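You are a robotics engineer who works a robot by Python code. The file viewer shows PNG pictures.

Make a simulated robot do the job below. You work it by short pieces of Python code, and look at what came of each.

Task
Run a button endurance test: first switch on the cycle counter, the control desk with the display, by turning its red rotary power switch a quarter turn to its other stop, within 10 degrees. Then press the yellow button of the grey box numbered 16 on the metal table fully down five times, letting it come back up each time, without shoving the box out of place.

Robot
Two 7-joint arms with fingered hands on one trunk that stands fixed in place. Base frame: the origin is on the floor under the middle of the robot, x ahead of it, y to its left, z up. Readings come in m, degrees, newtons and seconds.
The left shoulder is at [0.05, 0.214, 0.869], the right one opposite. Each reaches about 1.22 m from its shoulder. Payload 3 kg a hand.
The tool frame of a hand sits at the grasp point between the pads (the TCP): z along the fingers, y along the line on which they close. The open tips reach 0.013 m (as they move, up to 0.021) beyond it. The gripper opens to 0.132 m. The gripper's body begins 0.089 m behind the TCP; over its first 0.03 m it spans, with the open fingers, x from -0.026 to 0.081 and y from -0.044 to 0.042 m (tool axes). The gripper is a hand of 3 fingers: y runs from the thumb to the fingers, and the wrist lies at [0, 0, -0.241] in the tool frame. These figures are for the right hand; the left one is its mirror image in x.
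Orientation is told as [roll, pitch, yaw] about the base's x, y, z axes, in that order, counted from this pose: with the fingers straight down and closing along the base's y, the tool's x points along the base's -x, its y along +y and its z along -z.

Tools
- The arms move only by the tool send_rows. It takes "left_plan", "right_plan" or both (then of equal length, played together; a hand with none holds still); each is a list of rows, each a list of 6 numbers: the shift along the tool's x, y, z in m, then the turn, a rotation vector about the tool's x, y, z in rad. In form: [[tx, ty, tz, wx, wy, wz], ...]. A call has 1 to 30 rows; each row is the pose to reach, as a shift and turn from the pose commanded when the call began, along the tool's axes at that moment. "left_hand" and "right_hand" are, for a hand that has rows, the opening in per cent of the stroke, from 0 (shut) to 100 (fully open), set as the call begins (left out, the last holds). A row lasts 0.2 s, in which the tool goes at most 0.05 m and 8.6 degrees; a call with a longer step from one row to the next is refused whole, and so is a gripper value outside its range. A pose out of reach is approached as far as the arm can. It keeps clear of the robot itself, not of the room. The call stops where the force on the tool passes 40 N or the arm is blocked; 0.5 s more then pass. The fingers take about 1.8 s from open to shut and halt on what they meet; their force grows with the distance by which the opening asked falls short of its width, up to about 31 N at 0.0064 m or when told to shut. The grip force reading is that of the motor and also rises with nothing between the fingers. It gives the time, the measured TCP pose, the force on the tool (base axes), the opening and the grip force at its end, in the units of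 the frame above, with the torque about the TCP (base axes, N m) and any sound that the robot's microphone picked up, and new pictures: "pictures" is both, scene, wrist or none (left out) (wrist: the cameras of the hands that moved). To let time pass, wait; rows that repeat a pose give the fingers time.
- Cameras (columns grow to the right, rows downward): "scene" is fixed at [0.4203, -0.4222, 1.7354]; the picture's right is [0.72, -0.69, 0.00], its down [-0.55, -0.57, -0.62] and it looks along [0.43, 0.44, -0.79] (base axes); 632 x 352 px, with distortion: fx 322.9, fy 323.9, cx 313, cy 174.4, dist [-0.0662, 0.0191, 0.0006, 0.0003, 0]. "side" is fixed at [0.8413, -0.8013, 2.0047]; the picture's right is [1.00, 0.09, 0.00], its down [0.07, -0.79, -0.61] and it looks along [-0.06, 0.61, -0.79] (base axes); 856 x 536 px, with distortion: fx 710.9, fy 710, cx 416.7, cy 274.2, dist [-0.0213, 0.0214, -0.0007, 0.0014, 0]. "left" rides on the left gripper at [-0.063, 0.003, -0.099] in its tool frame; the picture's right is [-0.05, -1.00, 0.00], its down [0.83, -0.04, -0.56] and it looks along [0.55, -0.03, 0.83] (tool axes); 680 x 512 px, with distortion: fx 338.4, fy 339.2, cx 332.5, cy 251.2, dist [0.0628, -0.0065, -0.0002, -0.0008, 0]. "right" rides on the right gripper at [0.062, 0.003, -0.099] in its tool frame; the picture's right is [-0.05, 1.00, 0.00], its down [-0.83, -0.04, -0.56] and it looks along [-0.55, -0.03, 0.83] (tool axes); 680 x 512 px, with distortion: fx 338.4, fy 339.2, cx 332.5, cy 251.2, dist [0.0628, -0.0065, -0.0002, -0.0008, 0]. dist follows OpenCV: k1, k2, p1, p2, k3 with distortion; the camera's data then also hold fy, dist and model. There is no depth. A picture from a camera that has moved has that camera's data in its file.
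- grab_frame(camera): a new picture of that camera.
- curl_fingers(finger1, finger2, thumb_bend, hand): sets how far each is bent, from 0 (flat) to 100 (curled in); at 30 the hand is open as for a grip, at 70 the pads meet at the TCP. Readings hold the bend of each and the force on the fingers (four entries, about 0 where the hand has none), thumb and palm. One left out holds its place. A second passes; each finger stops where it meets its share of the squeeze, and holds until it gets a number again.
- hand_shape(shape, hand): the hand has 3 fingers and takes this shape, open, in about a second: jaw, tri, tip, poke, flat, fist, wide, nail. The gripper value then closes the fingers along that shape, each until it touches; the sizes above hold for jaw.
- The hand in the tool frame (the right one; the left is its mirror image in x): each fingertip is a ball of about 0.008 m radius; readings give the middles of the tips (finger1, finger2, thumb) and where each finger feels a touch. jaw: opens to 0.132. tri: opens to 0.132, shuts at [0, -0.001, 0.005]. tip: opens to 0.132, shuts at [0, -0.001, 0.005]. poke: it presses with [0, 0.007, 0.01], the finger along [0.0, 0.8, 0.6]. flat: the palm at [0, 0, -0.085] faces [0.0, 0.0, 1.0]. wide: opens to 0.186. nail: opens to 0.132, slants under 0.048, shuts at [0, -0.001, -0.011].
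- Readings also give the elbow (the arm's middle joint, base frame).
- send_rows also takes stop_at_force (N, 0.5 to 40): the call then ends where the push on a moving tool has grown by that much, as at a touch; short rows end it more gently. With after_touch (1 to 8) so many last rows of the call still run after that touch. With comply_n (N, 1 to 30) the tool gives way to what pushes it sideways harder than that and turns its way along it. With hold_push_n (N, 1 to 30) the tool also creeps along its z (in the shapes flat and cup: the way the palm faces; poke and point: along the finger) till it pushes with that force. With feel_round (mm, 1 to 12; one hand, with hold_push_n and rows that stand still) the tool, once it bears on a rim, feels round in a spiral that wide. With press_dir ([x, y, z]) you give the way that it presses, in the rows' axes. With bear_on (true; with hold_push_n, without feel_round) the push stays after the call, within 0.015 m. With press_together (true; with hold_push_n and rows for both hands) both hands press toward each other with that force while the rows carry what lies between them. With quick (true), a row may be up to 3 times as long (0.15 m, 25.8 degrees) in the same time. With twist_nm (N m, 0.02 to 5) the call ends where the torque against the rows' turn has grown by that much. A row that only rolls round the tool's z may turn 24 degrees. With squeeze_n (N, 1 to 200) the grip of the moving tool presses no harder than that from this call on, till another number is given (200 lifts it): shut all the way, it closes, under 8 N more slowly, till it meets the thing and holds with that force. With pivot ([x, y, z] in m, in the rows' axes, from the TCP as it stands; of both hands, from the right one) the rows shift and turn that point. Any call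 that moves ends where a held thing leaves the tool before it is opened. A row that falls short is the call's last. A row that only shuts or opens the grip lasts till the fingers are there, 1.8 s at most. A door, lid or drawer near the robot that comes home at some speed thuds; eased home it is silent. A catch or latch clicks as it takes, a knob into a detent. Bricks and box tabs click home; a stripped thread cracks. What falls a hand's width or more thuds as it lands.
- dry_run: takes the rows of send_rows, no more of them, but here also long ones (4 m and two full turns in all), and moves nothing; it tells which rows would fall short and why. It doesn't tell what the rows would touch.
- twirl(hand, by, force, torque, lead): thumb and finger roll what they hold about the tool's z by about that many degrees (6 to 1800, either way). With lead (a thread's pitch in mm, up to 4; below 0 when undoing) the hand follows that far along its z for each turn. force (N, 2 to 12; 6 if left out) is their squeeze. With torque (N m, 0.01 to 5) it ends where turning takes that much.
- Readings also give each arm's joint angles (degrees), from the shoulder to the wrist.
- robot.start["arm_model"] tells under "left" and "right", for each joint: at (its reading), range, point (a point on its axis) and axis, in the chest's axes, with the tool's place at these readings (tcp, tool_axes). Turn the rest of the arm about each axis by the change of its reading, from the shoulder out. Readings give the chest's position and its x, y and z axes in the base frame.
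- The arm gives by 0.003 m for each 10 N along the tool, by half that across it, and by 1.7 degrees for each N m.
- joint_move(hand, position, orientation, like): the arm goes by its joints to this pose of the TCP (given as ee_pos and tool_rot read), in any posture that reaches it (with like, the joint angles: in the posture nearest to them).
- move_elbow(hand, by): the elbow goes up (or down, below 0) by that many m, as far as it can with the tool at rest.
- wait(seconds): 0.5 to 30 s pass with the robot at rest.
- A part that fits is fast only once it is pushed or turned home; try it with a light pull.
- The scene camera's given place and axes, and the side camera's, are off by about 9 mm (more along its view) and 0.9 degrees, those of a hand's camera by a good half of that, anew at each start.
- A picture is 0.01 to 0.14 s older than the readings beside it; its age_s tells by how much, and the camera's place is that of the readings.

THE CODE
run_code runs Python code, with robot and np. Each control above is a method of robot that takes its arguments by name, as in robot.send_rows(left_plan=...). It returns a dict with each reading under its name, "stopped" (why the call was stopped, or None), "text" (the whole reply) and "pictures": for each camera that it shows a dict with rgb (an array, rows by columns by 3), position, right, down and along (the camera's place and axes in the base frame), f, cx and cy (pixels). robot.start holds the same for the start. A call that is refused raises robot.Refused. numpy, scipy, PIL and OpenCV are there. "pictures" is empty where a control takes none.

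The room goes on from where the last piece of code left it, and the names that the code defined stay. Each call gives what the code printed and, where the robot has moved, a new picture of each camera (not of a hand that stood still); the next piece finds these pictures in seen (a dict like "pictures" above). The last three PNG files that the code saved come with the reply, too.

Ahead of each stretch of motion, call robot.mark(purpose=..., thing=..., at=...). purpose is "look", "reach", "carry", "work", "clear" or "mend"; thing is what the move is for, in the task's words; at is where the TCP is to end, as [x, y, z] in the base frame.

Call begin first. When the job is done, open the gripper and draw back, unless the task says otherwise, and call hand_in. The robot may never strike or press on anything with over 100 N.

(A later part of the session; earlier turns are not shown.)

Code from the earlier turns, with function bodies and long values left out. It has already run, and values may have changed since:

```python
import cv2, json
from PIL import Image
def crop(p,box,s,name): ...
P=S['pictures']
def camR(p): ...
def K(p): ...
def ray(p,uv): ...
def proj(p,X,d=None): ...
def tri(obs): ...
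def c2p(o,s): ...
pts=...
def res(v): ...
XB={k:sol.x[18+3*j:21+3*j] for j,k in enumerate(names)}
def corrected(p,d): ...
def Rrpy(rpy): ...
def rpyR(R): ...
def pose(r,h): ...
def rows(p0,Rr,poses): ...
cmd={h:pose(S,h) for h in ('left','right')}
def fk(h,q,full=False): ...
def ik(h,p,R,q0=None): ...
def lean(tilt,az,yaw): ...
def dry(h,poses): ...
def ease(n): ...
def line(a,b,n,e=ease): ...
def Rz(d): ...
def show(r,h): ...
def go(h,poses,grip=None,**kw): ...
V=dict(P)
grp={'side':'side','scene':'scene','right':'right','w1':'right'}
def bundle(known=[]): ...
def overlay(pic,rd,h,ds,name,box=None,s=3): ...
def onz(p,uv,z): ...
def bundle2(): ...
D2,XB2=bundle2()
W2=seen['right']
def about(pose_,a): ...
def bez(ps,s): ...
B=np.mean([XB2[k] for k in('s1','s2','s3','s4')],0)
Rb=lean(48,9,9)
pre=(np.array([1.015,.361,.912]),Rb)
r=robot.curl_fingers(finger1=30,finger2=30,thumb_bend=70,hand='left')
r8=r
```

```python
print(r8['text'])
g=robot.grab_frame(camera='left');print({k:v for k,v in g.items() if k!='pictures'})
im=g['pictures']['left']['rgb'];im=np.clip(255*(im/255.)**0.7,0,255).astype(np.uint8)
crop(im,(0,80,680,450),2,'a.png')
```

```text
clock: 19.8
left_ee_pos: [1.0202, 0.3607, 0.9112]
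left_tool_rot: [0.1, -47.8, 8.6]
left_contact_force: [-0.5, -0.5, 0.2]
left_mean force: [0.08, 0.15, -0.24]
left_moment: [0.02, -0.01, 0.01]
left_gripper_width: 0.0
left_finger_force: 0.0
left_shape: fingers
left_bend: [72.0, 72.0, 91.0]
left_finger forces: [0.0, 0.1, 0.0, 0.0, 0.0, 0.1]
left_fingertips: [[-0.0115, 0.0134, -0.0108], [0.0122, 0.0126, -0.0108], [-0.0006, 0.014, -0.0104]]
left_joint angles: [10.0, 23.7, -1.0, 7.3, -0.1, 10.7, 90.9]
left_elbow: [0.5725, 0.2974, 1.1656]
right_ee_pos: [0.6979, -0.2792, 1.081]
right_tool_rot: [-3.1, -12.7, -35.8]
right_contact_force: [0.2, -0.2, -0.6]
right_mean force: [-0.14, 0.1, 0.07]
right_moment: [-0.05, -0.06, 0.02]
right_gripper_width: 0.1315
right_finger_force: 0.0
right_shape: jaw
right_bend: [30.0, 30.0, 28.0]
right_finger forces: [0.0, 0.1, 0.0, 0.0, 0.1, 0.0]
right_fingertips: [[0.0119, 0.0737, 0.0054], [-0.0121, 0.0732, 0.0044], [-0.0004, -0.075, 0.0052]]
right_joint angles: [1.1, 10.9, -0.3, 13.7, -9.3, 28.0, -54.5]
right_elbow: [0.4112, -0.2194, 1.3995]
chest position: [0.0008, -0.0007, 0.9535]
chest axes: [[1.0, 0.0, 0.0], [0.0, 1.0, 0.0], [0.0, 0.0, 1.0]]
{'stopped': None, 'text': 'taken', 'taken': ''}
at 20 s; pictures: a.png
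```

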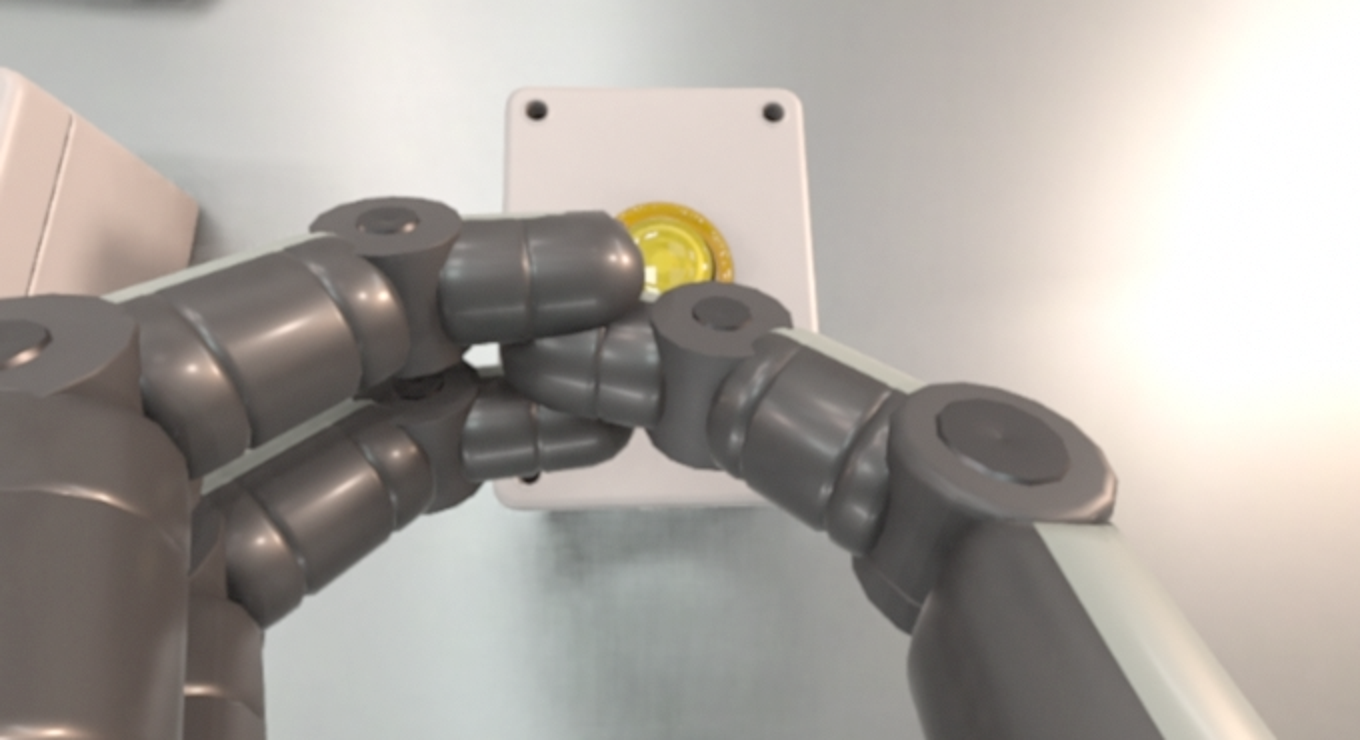

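```python
L2=g['pictures']['left']
robot.mark(purpose='mend',thing='yellow button of box 16',at=[float(x) for x in pre[0]])
r=robot.hand_shape(shape='jaw',hand='left')
show(r,'left');print(r['left_bend'],r['left_shape']);r9=r
```

```text
ee_pos [1.0202, 0.3607, 0.9112]
tool_rot [0.1, -47.8, 8.6]
contact_force [0.5, 0.8, -0.4]
moment [0.02, -0.02, -0.03]
gripper_width 0.1267
finger_force 0.0
finger forces [0.0, 0.0, 0.0, 0.1, 0.0, 0.1]
fingertips [[-0.0121, 0.0728, 0.0056], [0.0127, 0.0729, 0.006], [0.0002, -0.0716, 0.0056]]
joint angles [10.0, 23.7, -1.0, 7.3, -0.1, 10.7, 90.9]
stopped None clock 20.7 {}
[31.0, 31.0, 32.0] jaw
at 21 s; pictures: scene, left, side
```

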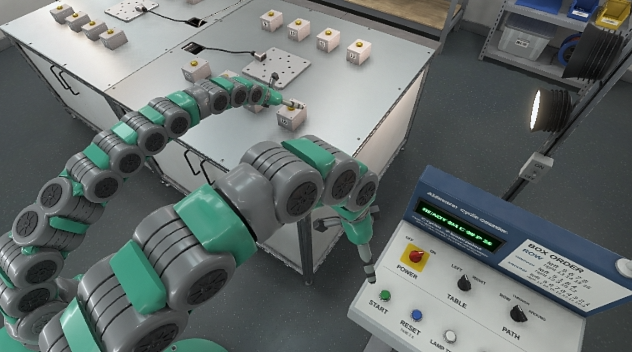

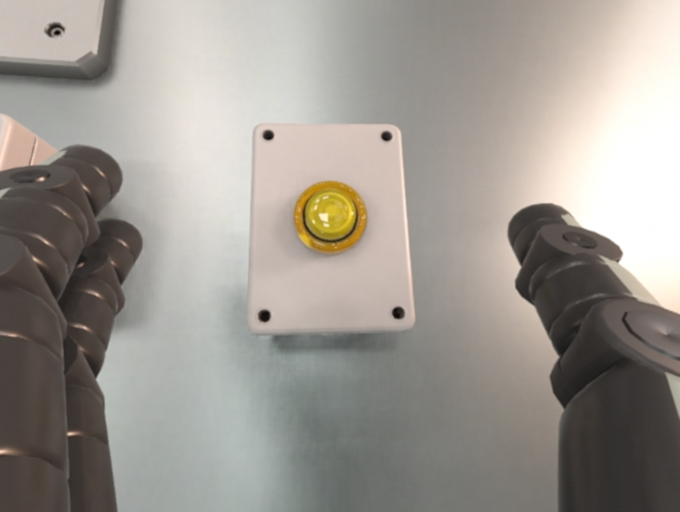

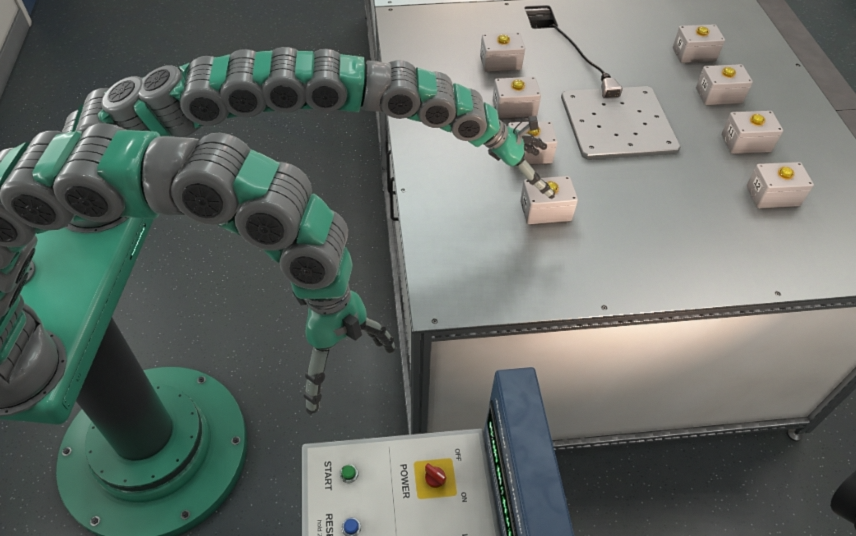

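```python
L3=seen['left'];V['l3']=L3;grp['l3']='left'
crop(L3,(235,110,430,350),5,'a.png')
crop(P['side'],(510,168,590,232),14,'b.png')
crop(W2,(425,405,515,495),11,'c.png')
```

```text
at 21 s; pictures: a.png, b.png, c.png
```

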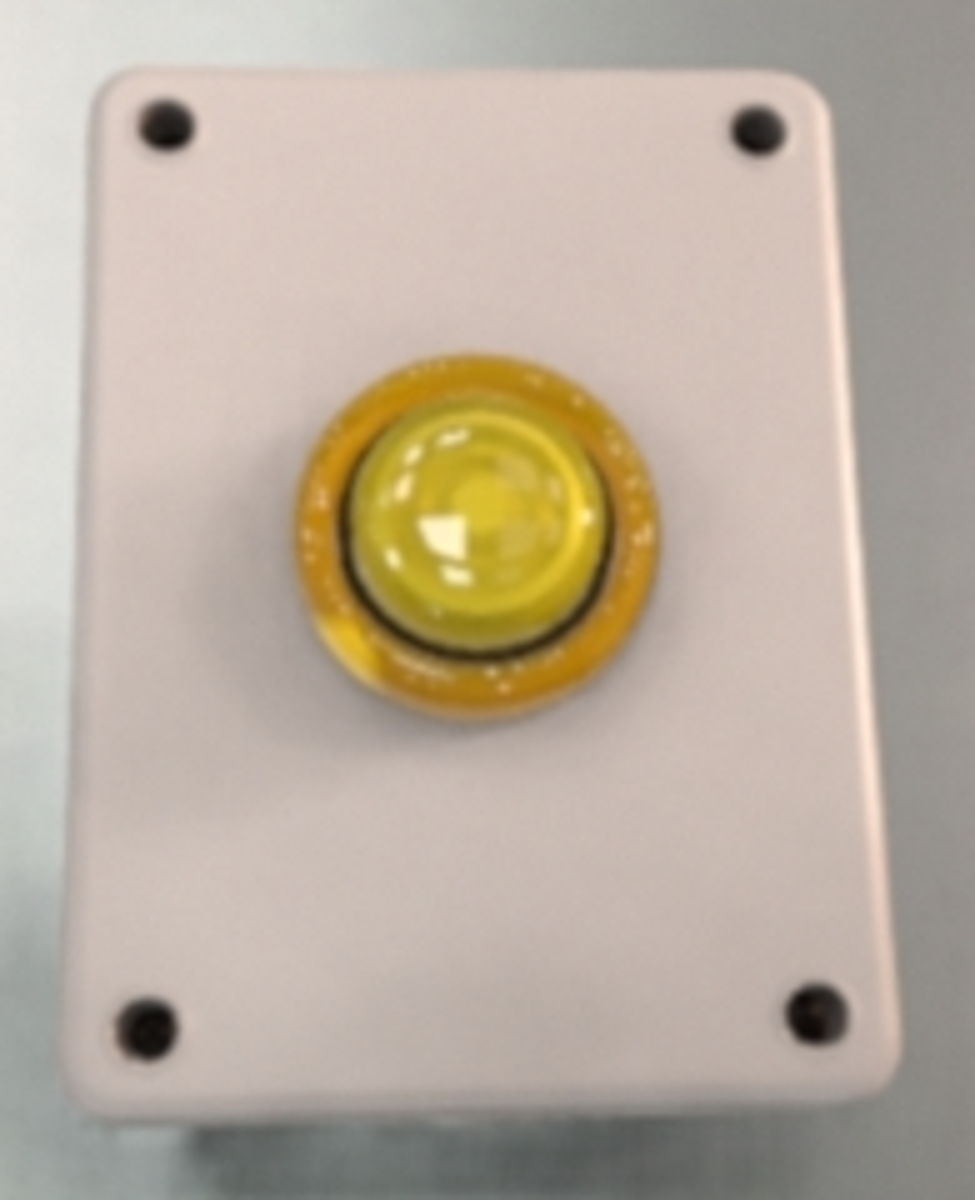

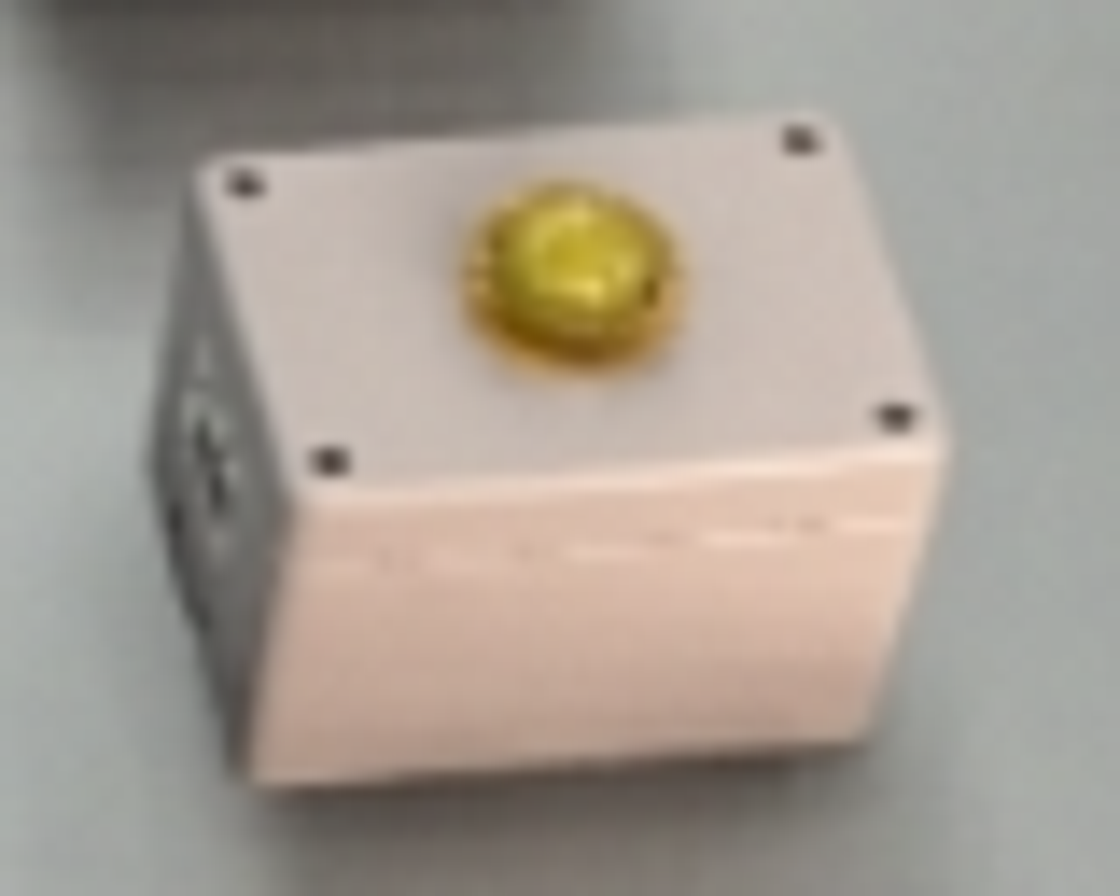

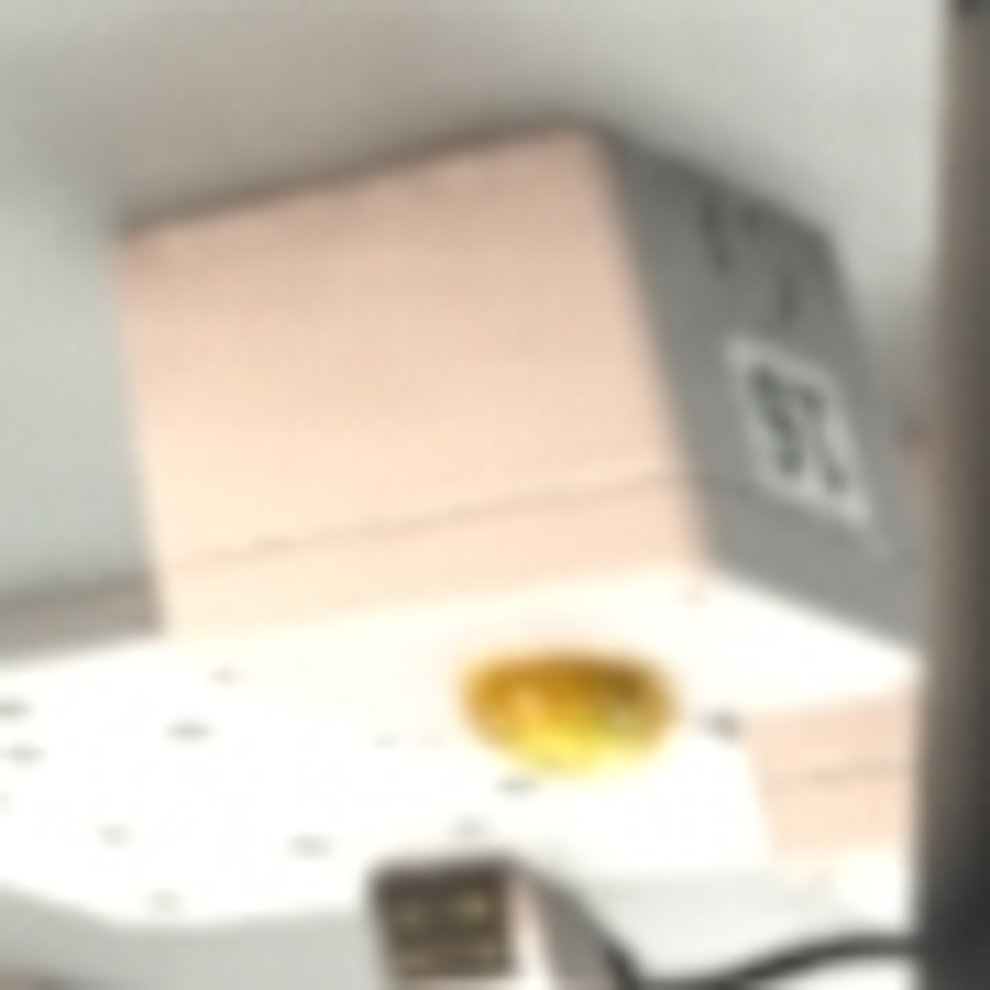

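```python
l3=c2p((235,110),5);s14=c2p((510,168),14)
for k,a,b in(('s1',(148,1029),(245,185)),('s2',(167,126),(799,140)),('s3',(759,131),(895,416)),('s4',(817,1014),(329,461))):
    pts[k]['l3']=l3(*a);pts[k]['side']=s14(*b)
pts['btop']=dict(l3=l3(481,503),side=s14(575,250),w2=c2p((425,405),11)(577,755));XB['btop']=np.array([1.046,.367,.862])
pts['pl1']['l3']=(55,30)
D3,XB3=bundle2()
for k in ('s1','s2','s3','s4','btop','b16','b15'):print(k,XB3[k])
B=np.mean([XB3[k] for k in('s1','s2','s3','s4')],0);print('B',B)
L3c=corrected(L3,D3['left'])
print('collar',onz(L3c,l3(478,538),B[2]+.003),np.linalg.norm(onz(L3c,l3(294,538),B[2]+.003)-onz(L3c,l3(662,538),B[2]+.003)),'cap dia',np.linalg.norm(onz(L3c,l3(352,520),B[2]+.008)-onz(L3c,l3(606,520),B[2]+.008)))
robot.mark(purpose='reach',thing='yellow button of box 16',at=[float(x) for x in pre[0]])
r=robot.curl_fingers(thumb_bend=58,hand='left')
show(r,'left');print(r['left_bend'],r['left_shape']);r10=r
g=robot.grab_frame(camera='left');L4=g['pictures']['left']
overlay(L4,r10,'left',[D3['left']],'a.png',(0,80,680,400),2)
```

```text
cost 22.708339714413498 {'left': array([ 0.0021, -0.0013, -0.0155,  0.0049, -0.0113,  0.0013]), 'right': array([-0.001 , -0.0055, -0.0068,  0.0027, -0.0007,  0.0021]), 'scene': array([ 0.0008, -0.0003,  0.0046,  0.0222,  0.0059, -0.0164]), 'side': array([ 0.003 ,  0.0003, -0.0034,  0.0023, -0.0076,  0.0048])} [ 0.2453  0.0453 -0.2318 -0.0008  0.002  -0.001   0.0016]
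[-0.3 -0.1 -0.8  0.3 -1.6  0.1  0.7 -1.1  0.3  0.   1.   0.4 -0.2 -0.1
  0.2  0.  -0.3  0.1 -0.2  0.2  0.9 -0.6 -0.2  0.2]
s1 [0.9933 0.3861 0.8486]
s2 [1.0842 0.4054 0.8488]
s3 [1.0973 0.3441 0.8487]
s4 [1.0064 0.3249 0.8491]
btop [1.0455 0.3651 0.8602]
b16 [1.0451 0.3651 0.8576]
b15 [1.0067 0.5581 0.8546]
B [1.0453 0.3651 0.8488]
collar [1.0453 0.365  0.8518] 0.03624244994075983 cap dia 0.024294558646802317
ee_pos [1.0202, 0.3607, 0.9112]
tool_rot [0.1, -47.8, 8.6]
contact_force [0.5, -0.8, -1.4]
moment [0.01, -0.03, 0.01]
gripper_width 0.0973
finger_force 0.1
finger forces [0.0, 0.0, 0.0, 0.0, 0.1, 0.0]
fingertips [[-0.0121, 0.0728, 0.0056], [0.0127, 0.0729, 0.006], [0.0001, -0.0379, 0.0071]]
joint angles [10.0, 23.7, -1.0, 7.3, -0.1, 10.7, 90.9]
stopped None clock 22.0 {}
[30.0, 30.0, 39.0] fingers
at 22 s; pictures: scene, left, side, a.png
```

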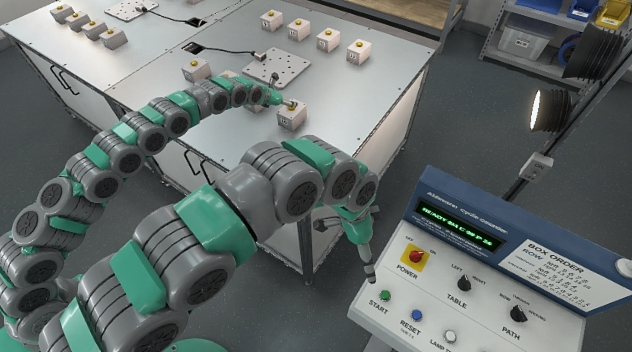

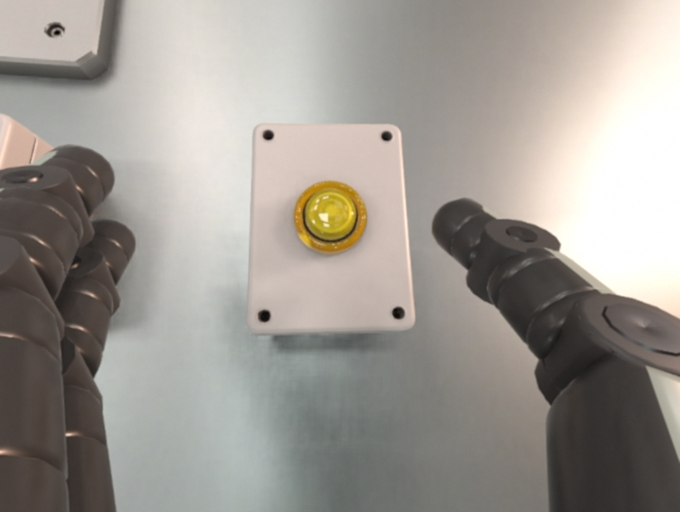

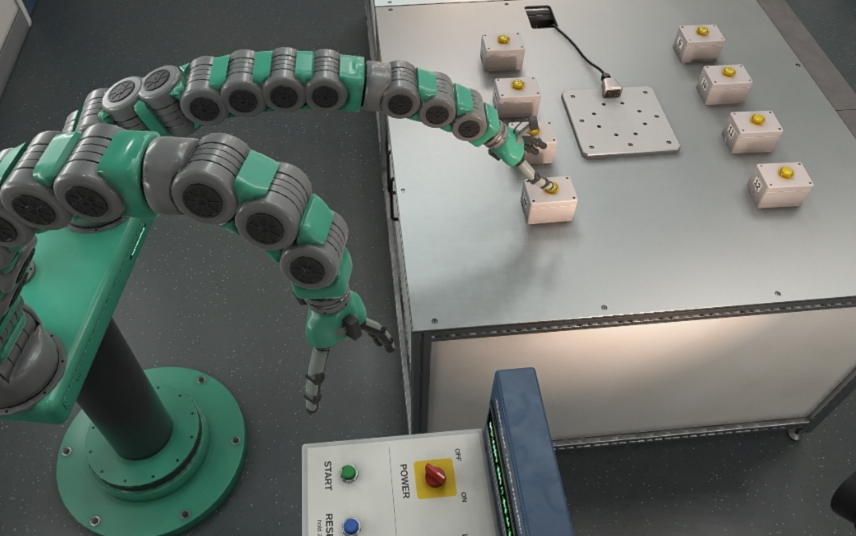

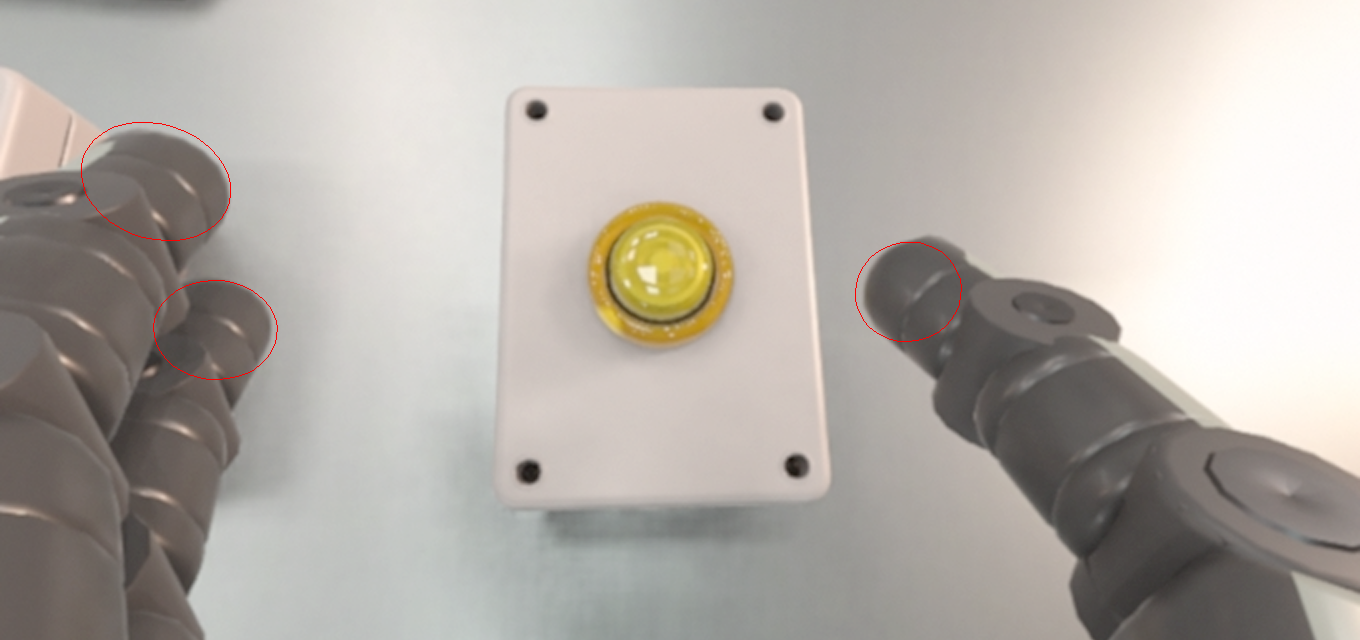

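```python
def tipof(r,h='left',i=2):
    p,R=pose(r,h);return p+R@np.array(r[h+'_fingertips'][i])
Bt=np.array([B[0],B[1],.860])
hover=Bt+[0,0,.008+.010]
d=hover-tipof(r10);print(tipof(r10),d)
p0,Rr=cmd['left']
pl=[(bez([p0,p0+d*[.7,.7,.2],p0+d],s),Rr) for s in (.2,.5,.8,1.)]
t=robot.dry_run(left_plan=rows(p0,Rr,pl+[(p0+d-[0,0,.025],Rr)]))['text'];print(t)
if t.startswith('every'):
    robot.mark(purpose='reach',thing='yellow button of box 16',at=[float(x) for x in np.array(r10['left_ee_pos'])+d])
    r=go('left',pl);show(r,'left');r11=r;print(tipof(r),hover,cmd['left'][0])
```

```text
[1.031  0.324  0.9063] [ 0.0142  0.0411 -0.0283]
every row is in reach
left fingertips at the last pose, as now bent (base frame): [[1.031, 0.475, 0.863], [1.015, 0.472, 0.845], [1.041, 0.364, 0.854]]
ee_pos [1.0331, 0.4026, 0.8827]
tool_rot [0.1, -47.8, 8.6]
contact_force [0.1, 0.1, -0.6]
moment [-0.01, -0.05, 0.02]
gripper_width 0.0888
finger_force 0.1
finger forces [0.1, 0.1, 0.0, 0.0, 0.0, 0.1]
fingertips [[-0.0121, 0.0728, 0.0056], [0.0127, 0.0729, 0.006], [0.0001, -0.0299, 0.0041]]
joint angles [12.1, 26.3, -0.5, 4.3, 3.3, 12.1, 85.8]
stopped None clock 23.3 {}
[1.0405 0.3735 0.8798] [1.0453 0.3651 0.878 ] [1.0292 0.4021 0.8837]
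at 23 s; pictures: scene, left, side
```

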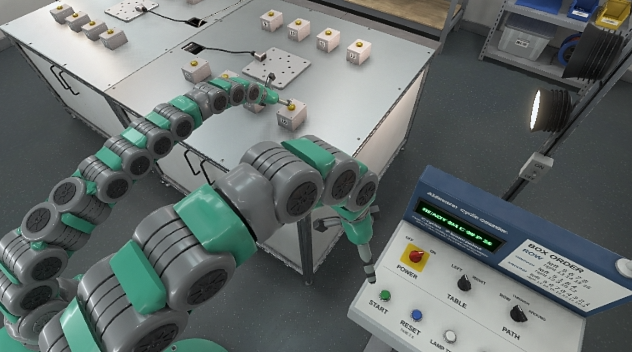

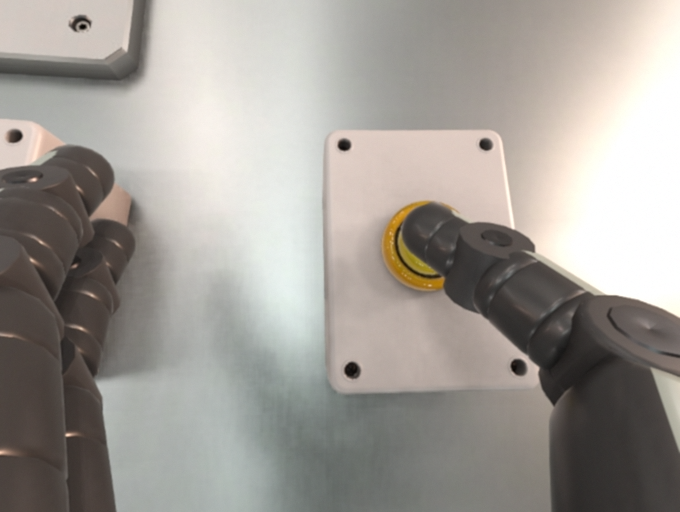

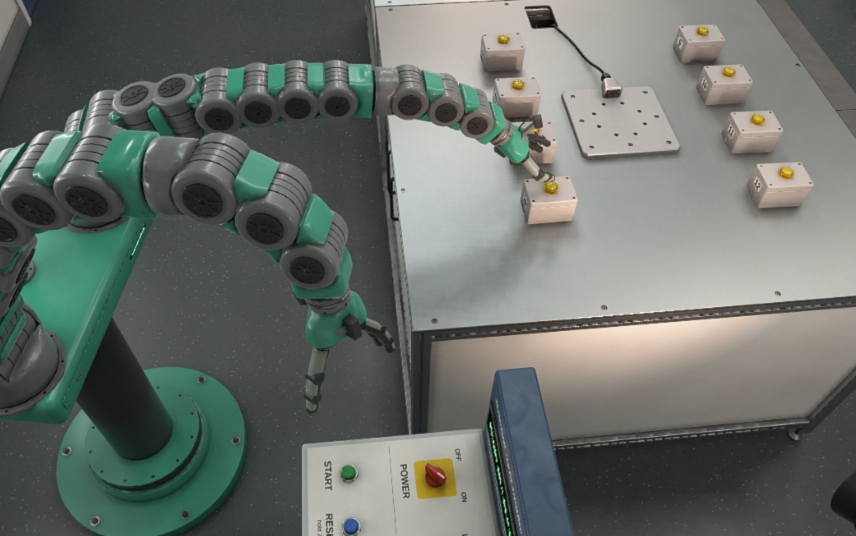

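```python
L5=seen['left'];L5c=corrected(L5,D3['left'])
def screw(pic,uv,rad=9):
    g=pic['rgb'].astype(float).mean(2);x,y=int(round(uv[0])),int(round(uv[1]))
    sub=g[y-rad:y+rad+1,x-rad:x+rad+1];wt=np.clip(np.median(sub)*0.7-sub,0,None)
    yy,xx=np.mgrid[-rad:rad+1,-rad:rad+1];return np.array([x+(wt*xx).sum()/wt.sum(),y+(wt*yy).sum()/wt.sum()])
def boxfrom(pic):
    pc=corrected(pic,D3['left']);out=[]
    for k in('s1','s2','s3','s4'):
        uv0=proj(pc,XB3[k])[0];uv=screw(pic,uv0,12);out.append(onz(pc,uv,B[2])-XB3[k]);print(k,uv0,uv,out[-1])
    return np.array(out)
o=boxfrom(L5)
overlay(L5,r11,'left',[D3['left']],'a.png',(300,110,580,410),4)
```

```text
s1 [354.5657 374.9618] [351.5576 369.8311] [0.0015 0.0014 0.0002]
s2 [346.4305 147.3412] [343.7131 144.8537] [ 0.0009  0.0014 -0.    ]
s3 [488.9919 146.9645] [484.8447 144.3009] [0.0009 0.0019 0.0001]
s4 [523.2259 371.7716] [518.082  366.5709] [ 0.0014  0.0017 -0.0003]
at 23 s; pictures: a.png
```

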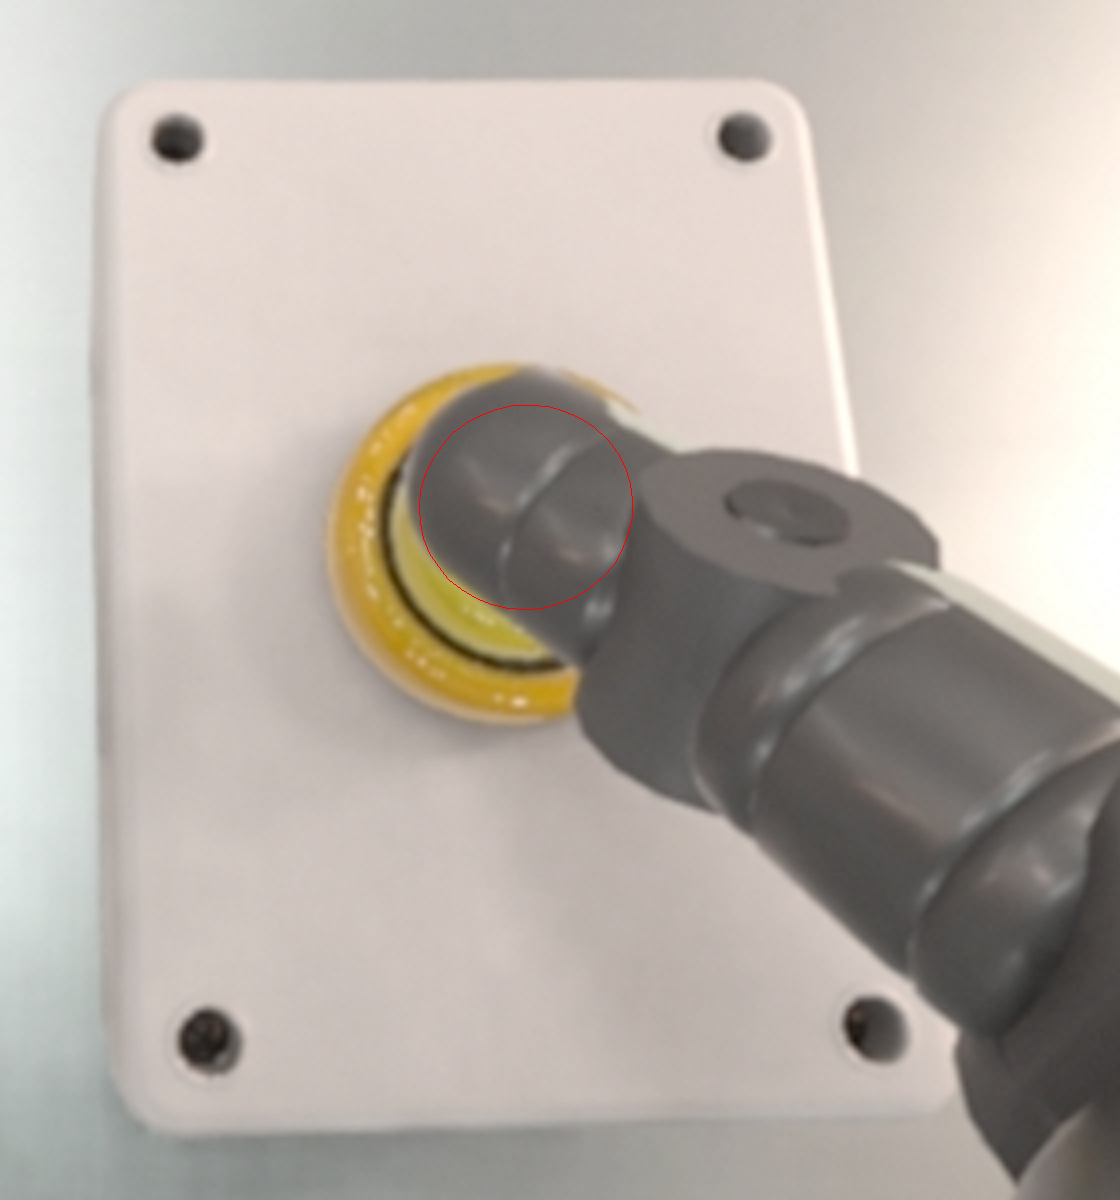

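```python
p0,Rr=cmd['left']
H=p0+np.array([.0053,-.0073,0])   # commanded pose with the tip centred, tip ball at z 0.880
def at(dz): return (H+[0,0,-dz],Rr)
robot.mark(purpose='work',thing='yellow button of box 16',at=[float(x) for x in np.array(r11['left_ee_pos'])+[.0053,-.0073,-.016]])
r=go('left',[at(.004),at(.009),at(.013),at(.016)])
show(r,'left');print(r.get('left_touch'),tipof(r),[l for l in r['text'].split('\n') if 'heard' in l]);r12=r
def disp(name='c.png'):
    g=robot.grab_frame(camera='right')['pictures']['right']['rgb']
    crop(np.ascontiguousarray(g[::-1,::-1]),(160,60,380,230),4,name)
disp()
```

```text
ee_pos [1.036, 0.3932, 0.8693]
tool_rot [-0.7, -48.1, 9.2]
contact_force [0.8, -2.5, 6.4]
moment [-0.16, -0.03, 0.01]
gripper_width 0.0806
finger_force 3.4
finger forces [0.0, 0.1, 0.0, 0.0, 6.2, 0.0]
fingertips [[-0.0118, 0.0738, 0.0061], [0.012, 0.0753, 0.006], [0.0003, -0.0207, -0.0025]]
joint angles [11.4, 26.7, -0.4, 4.4, 3.1, 11.5, 86.6]
stopped None clock 24.6 {}
[None, None, [0.0044, -0.0209, 0.0077]] [1.0371 0.3724 0.8709] []
at 25 s; pictures: scene, left, side, c.png
```

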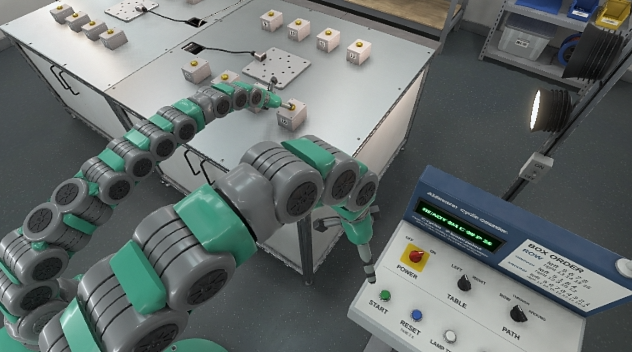

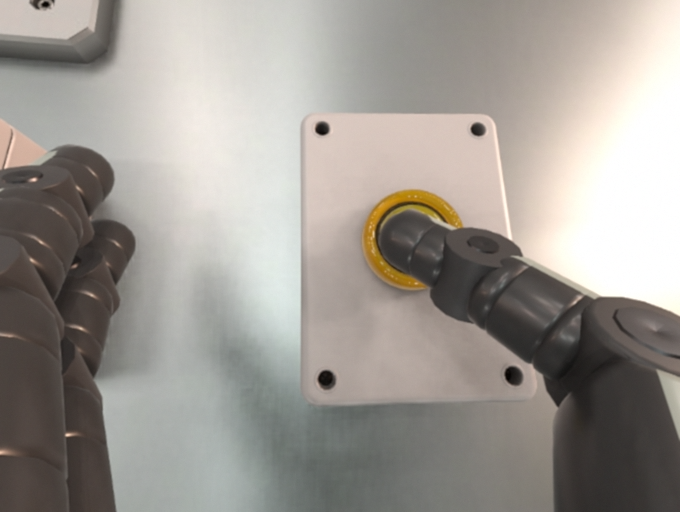

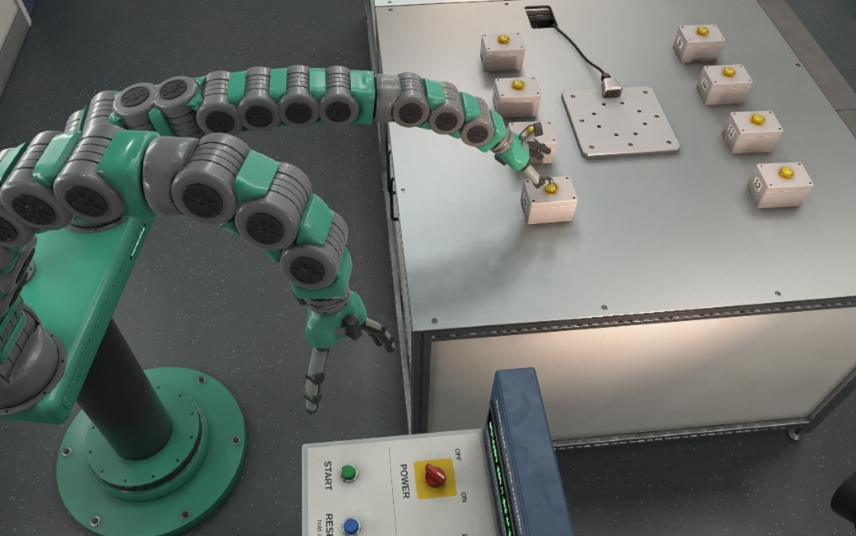

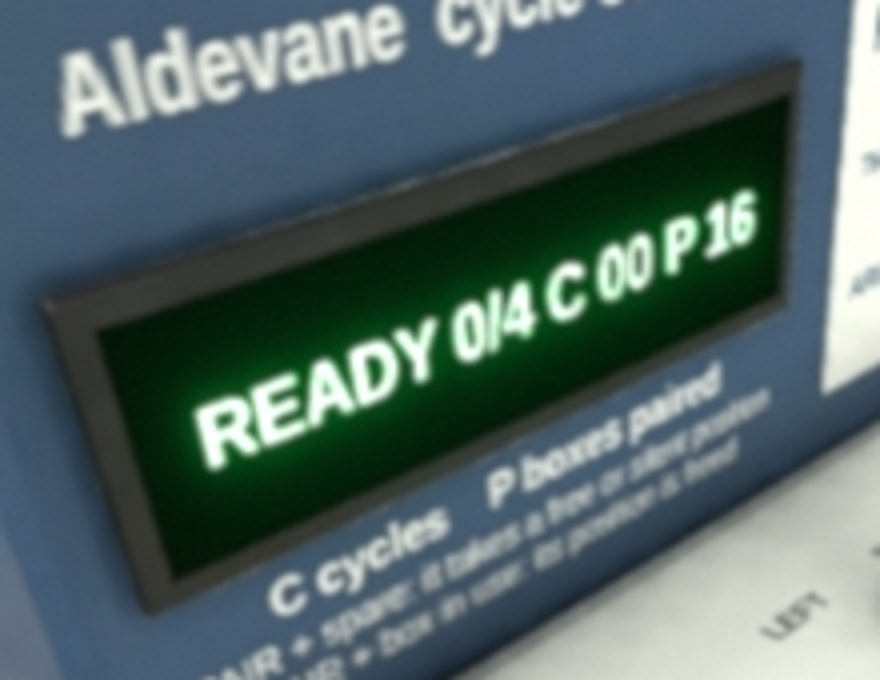

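```python
L6=seen['left'];SD6=seen['side']
print(r12['text'])
p,R=pose(r12,'left');print('touch',p+R@np.array(r12['left_touch'][2]))
o=boxfrom(L6)
crop(L6,(345,170,495,310),8,'a.png')
crop(SD6,(510,158,590,222),14,'b.png')
crop(L3,(280,168,385,266),11,'c.png')
```

```text
clock: 24.6
left_ee_pos: [1.036, 0.3932, 0.8693]
left_tool_rot: [-0.7, -48.1, 9.2]
left_contact_force: [0.8, -2.5, 6.4]
left_moment: [-0.16, -0.03, 0.01]
left_gripper_width: 0.0806
left_finger_force: 3.4
left_shape: fingers
left_bend: [30.0, 30.0, 56.0]
left_finger forces: [0.0, 0.1, 0.0, 0.0, 6.2, 0.0]
left_fingertips: [[-0.0118, 0.0738, 0.0061], [0.012, 0.0753, 0.006], [0.0003, -0.0207, -0.0025]]
left_touch: [-, -, [0.0044, -0.0209, 0.0077]]
left_joint angles: [11.4, 26.7, -0.4, 4.4, 3.1, 11.5, 86.6]
left_elbow: [0.5856, 0.317, 1.1119]
right_ee_pos: [0.6979, -0.2792, 1.081]
right_tool_rot: [-3.1, -12.7, -35.8]
right_contact_force: [-0.2, -0.6, -0.2]
right_moment: [-0.02, 0.0, 0.01]
right_gripper_width: 0.1315
right_finger_force: 0.1
right_shape: jaw
right_bend: [30.0, 30.0, 28.0]
right_finger forces: [0.0, 0.0, 0.0, 0.0, 0.0, 0.1]
right_fingertips: [[0.0119, 0.0737, 0.0054], [-0.0121, 0.0732, 0.0044], [-0.0004, -0.075, 0.0052]]
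right_joint angles: [1.1, 10.9, -0.3, 13.7, -9.3, 28.0, -54.5]
right_elbow: [0.4112, -0.2194, 1.3995]
left joints allow a turn about the tool's z of: [270.0, -90.0]
chest position: [0.0007, -0.0007, 0.9535]
chest axes: [[1.0, -0.0001, 0.0001], [0.0001, 1.0, 0.0], [-0.0001, 0.0, 1.0]]
touch [1.0419 0.3729 0.8611]
s1 [328.4877 380.2853] [325.797  378.7032] [0.0003 0.001  0.0002]
s2 [323.6767 130.2534] [321.6516 128.6078] [ 0.0005  0.0009 -0.    ]
s3 [478.8757 131.0831] [476.9596 129.341 ] [0.0005 0.0009 0.0001]
s4 [515.0297 375.9602] [512.0941 375.0915] [ 0.0001  0.0008 -0.0003]
at 25 s; pictures: a.png, b.png, c.png
```

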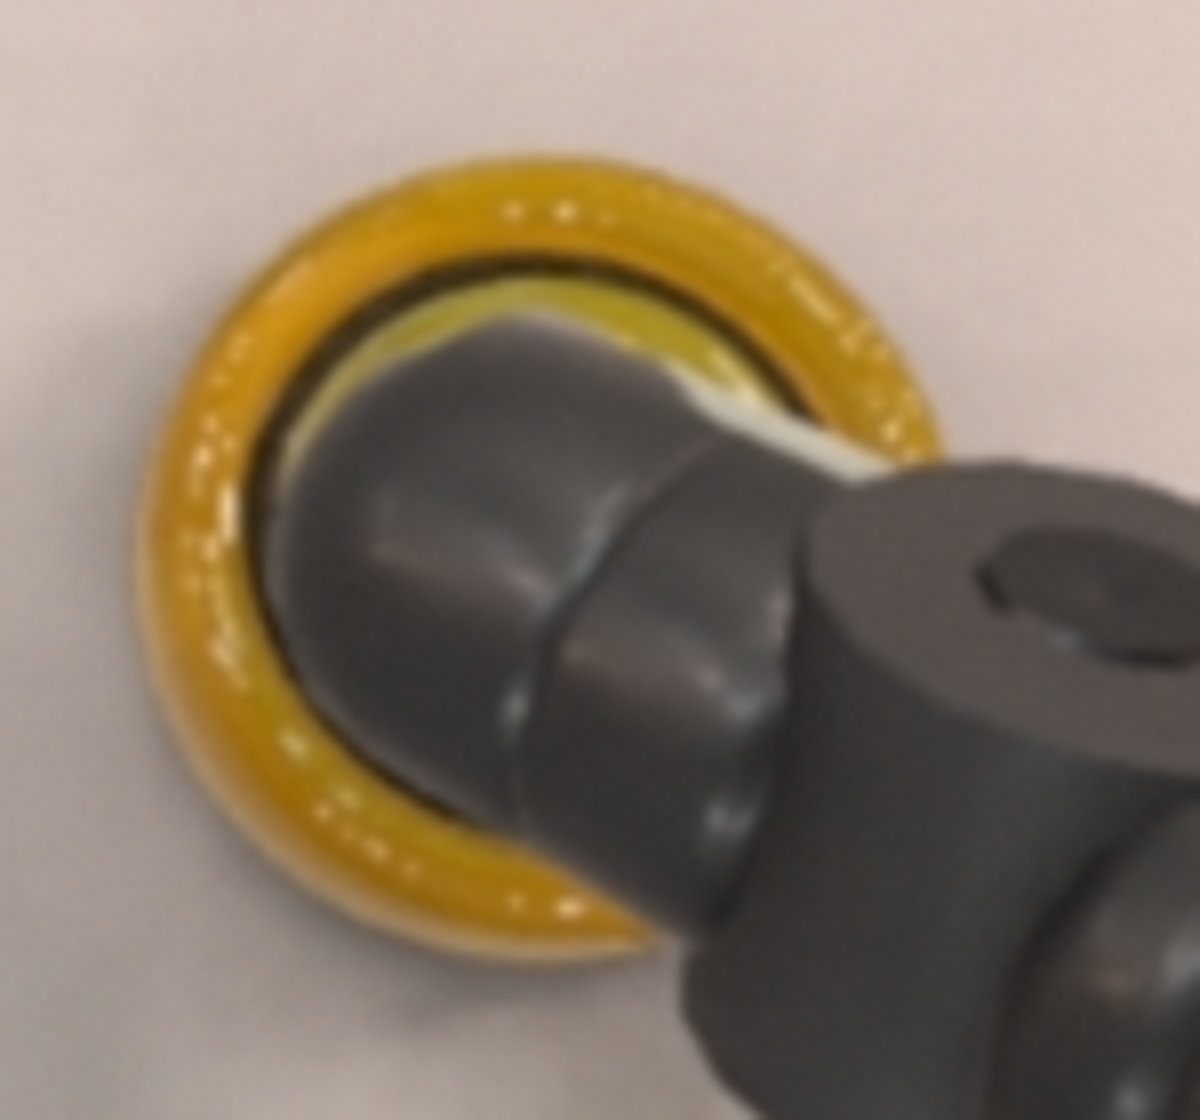

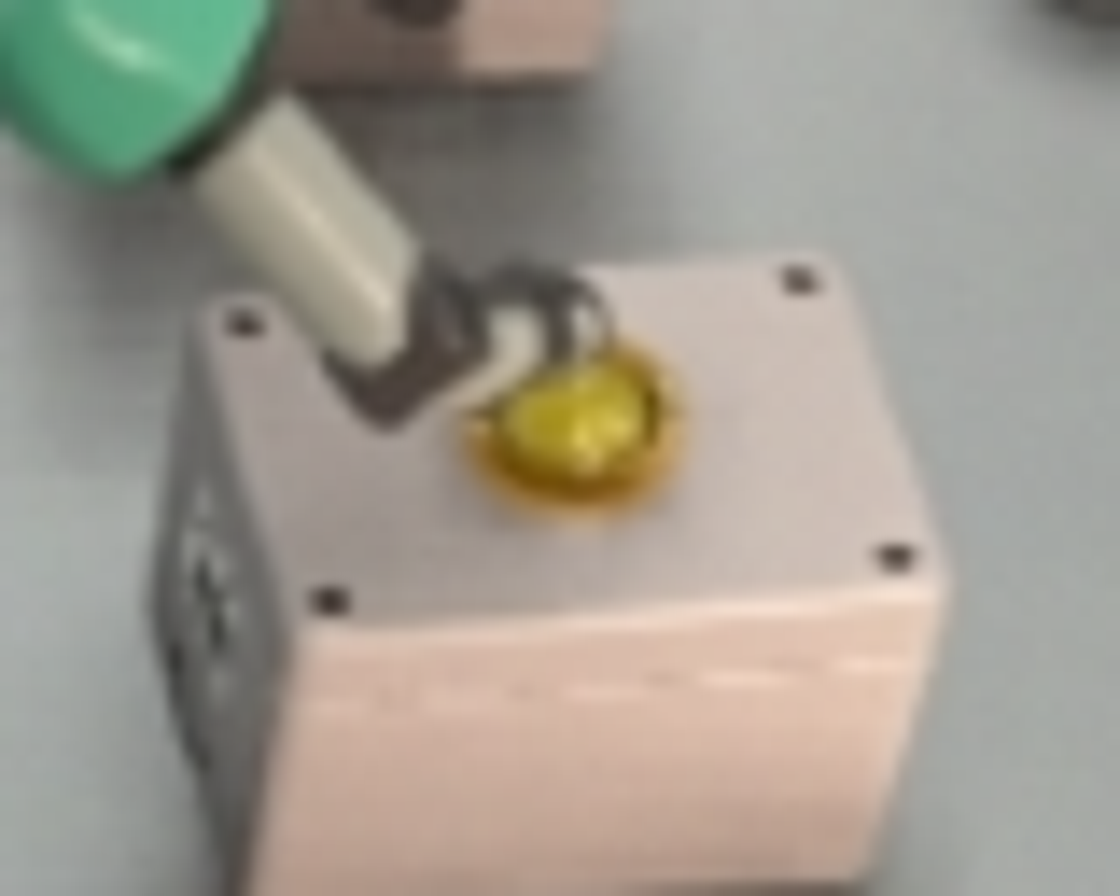

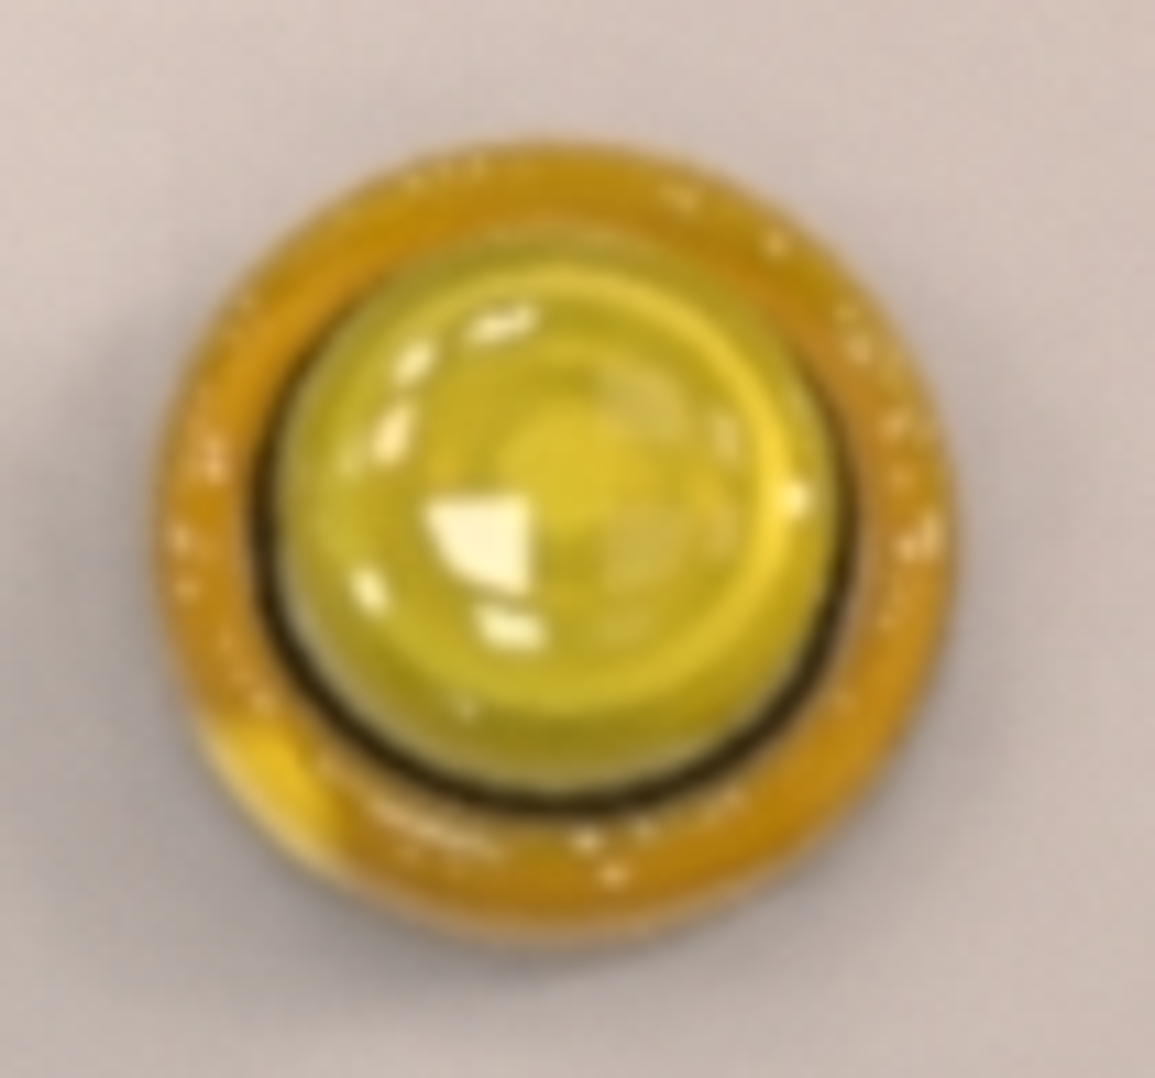

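```python
def at(dz,dx=0,dy=0): return (H+[dx,dy,-dz],Rr)
robot.mark(purpose='work',thing='yellow button of box 16',at=[1.038,.390,.866])
r=go('left',[at(.018,.0012,-.0015),at(.0197,.0025,-.003)])
show(r,'left');p,R=pose(r,'left');print(r.get('left_touch'),r['left_bend'],tipof(r),[l for l in r['text'].split('\n') if 'heard' in l]);r13=r
if r.get('left_touch') and r['left_touch'][2]: print('touch',p+R@np.array(r['left_touch'][2]))
L7=robot.grab_frame(camera='left')['pictures']['left'];SD7=robot.grab_frame(camera='side')['pictures']['side']
def rect(pic,z=.853,half=.022,n=660):
    pc=corrected(pic,D3['left'])
    off=np.mean([onz(pc,screw(pic,proj(pc,XB3[k])[0],12),B[2])-XB3[k] for k in('s1','s2','s3')],0);off[2]=0
    g=np.linspace(half,-half,n);X,Y=np.meshgrid(g,g,indexing='ij')
    Pn=np.c_[X.ravel()+B[0],Y.ravel()+B[1],np.full(n*n,z)]+off
    uv=proj(pc,Pn).astype(np.float32).reshape(n,n,2)
    return cv2.remap(pic['rgb'],uv[...,0],uv[...,1],cv2.INTER_CUBIC)
Image.fromarray(np.hstack([rect(x) for x in (L3,L6,L7)])).save('a.png')
def sidecrop(pic): return np.array(Image.fromarray(pic['rgb']).crop((535,172,567,200)).resize((640,560),Image.BICUBIC))
Image.fromarray(np.hstack([sidecrop(x) for x in (P['side'],SD6,SD7)])).save('b.png')
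disp()
```

```text
ee_pos [1.0361, 0.3936, 0.8698]
tool_rot [-1.4, -48.6, 10.0]
contact_force [2.2, 4.0, 14.0]
moment [-0.45, -0.22, 0.13]
gripper_width 0.0957
finger_force 6.2
finger forces [0.1, 0.1, 0.1, 0.0, 13.9, 0.1]
fingertips [[-0.0118, 0.0738, 0.0061], [0.012, 0.0753, 0.006], [0.0004, -0.037, 0.0017]]
joint angles [11.6, 26.7, -0.4, 4.4, 3.7, 11.3, 86.5]
stopped None clock 25.5 {}
[None, None, [0.0051, -0.0378, 0.0117]] [30.0, 30.0, 49.0] [1.0429 0.3572 0.869 ] []
touch [1.0473 0.3569 0.8589]
at 25 s; pictures: scene, left, side, a.png, b.png, c.png
```

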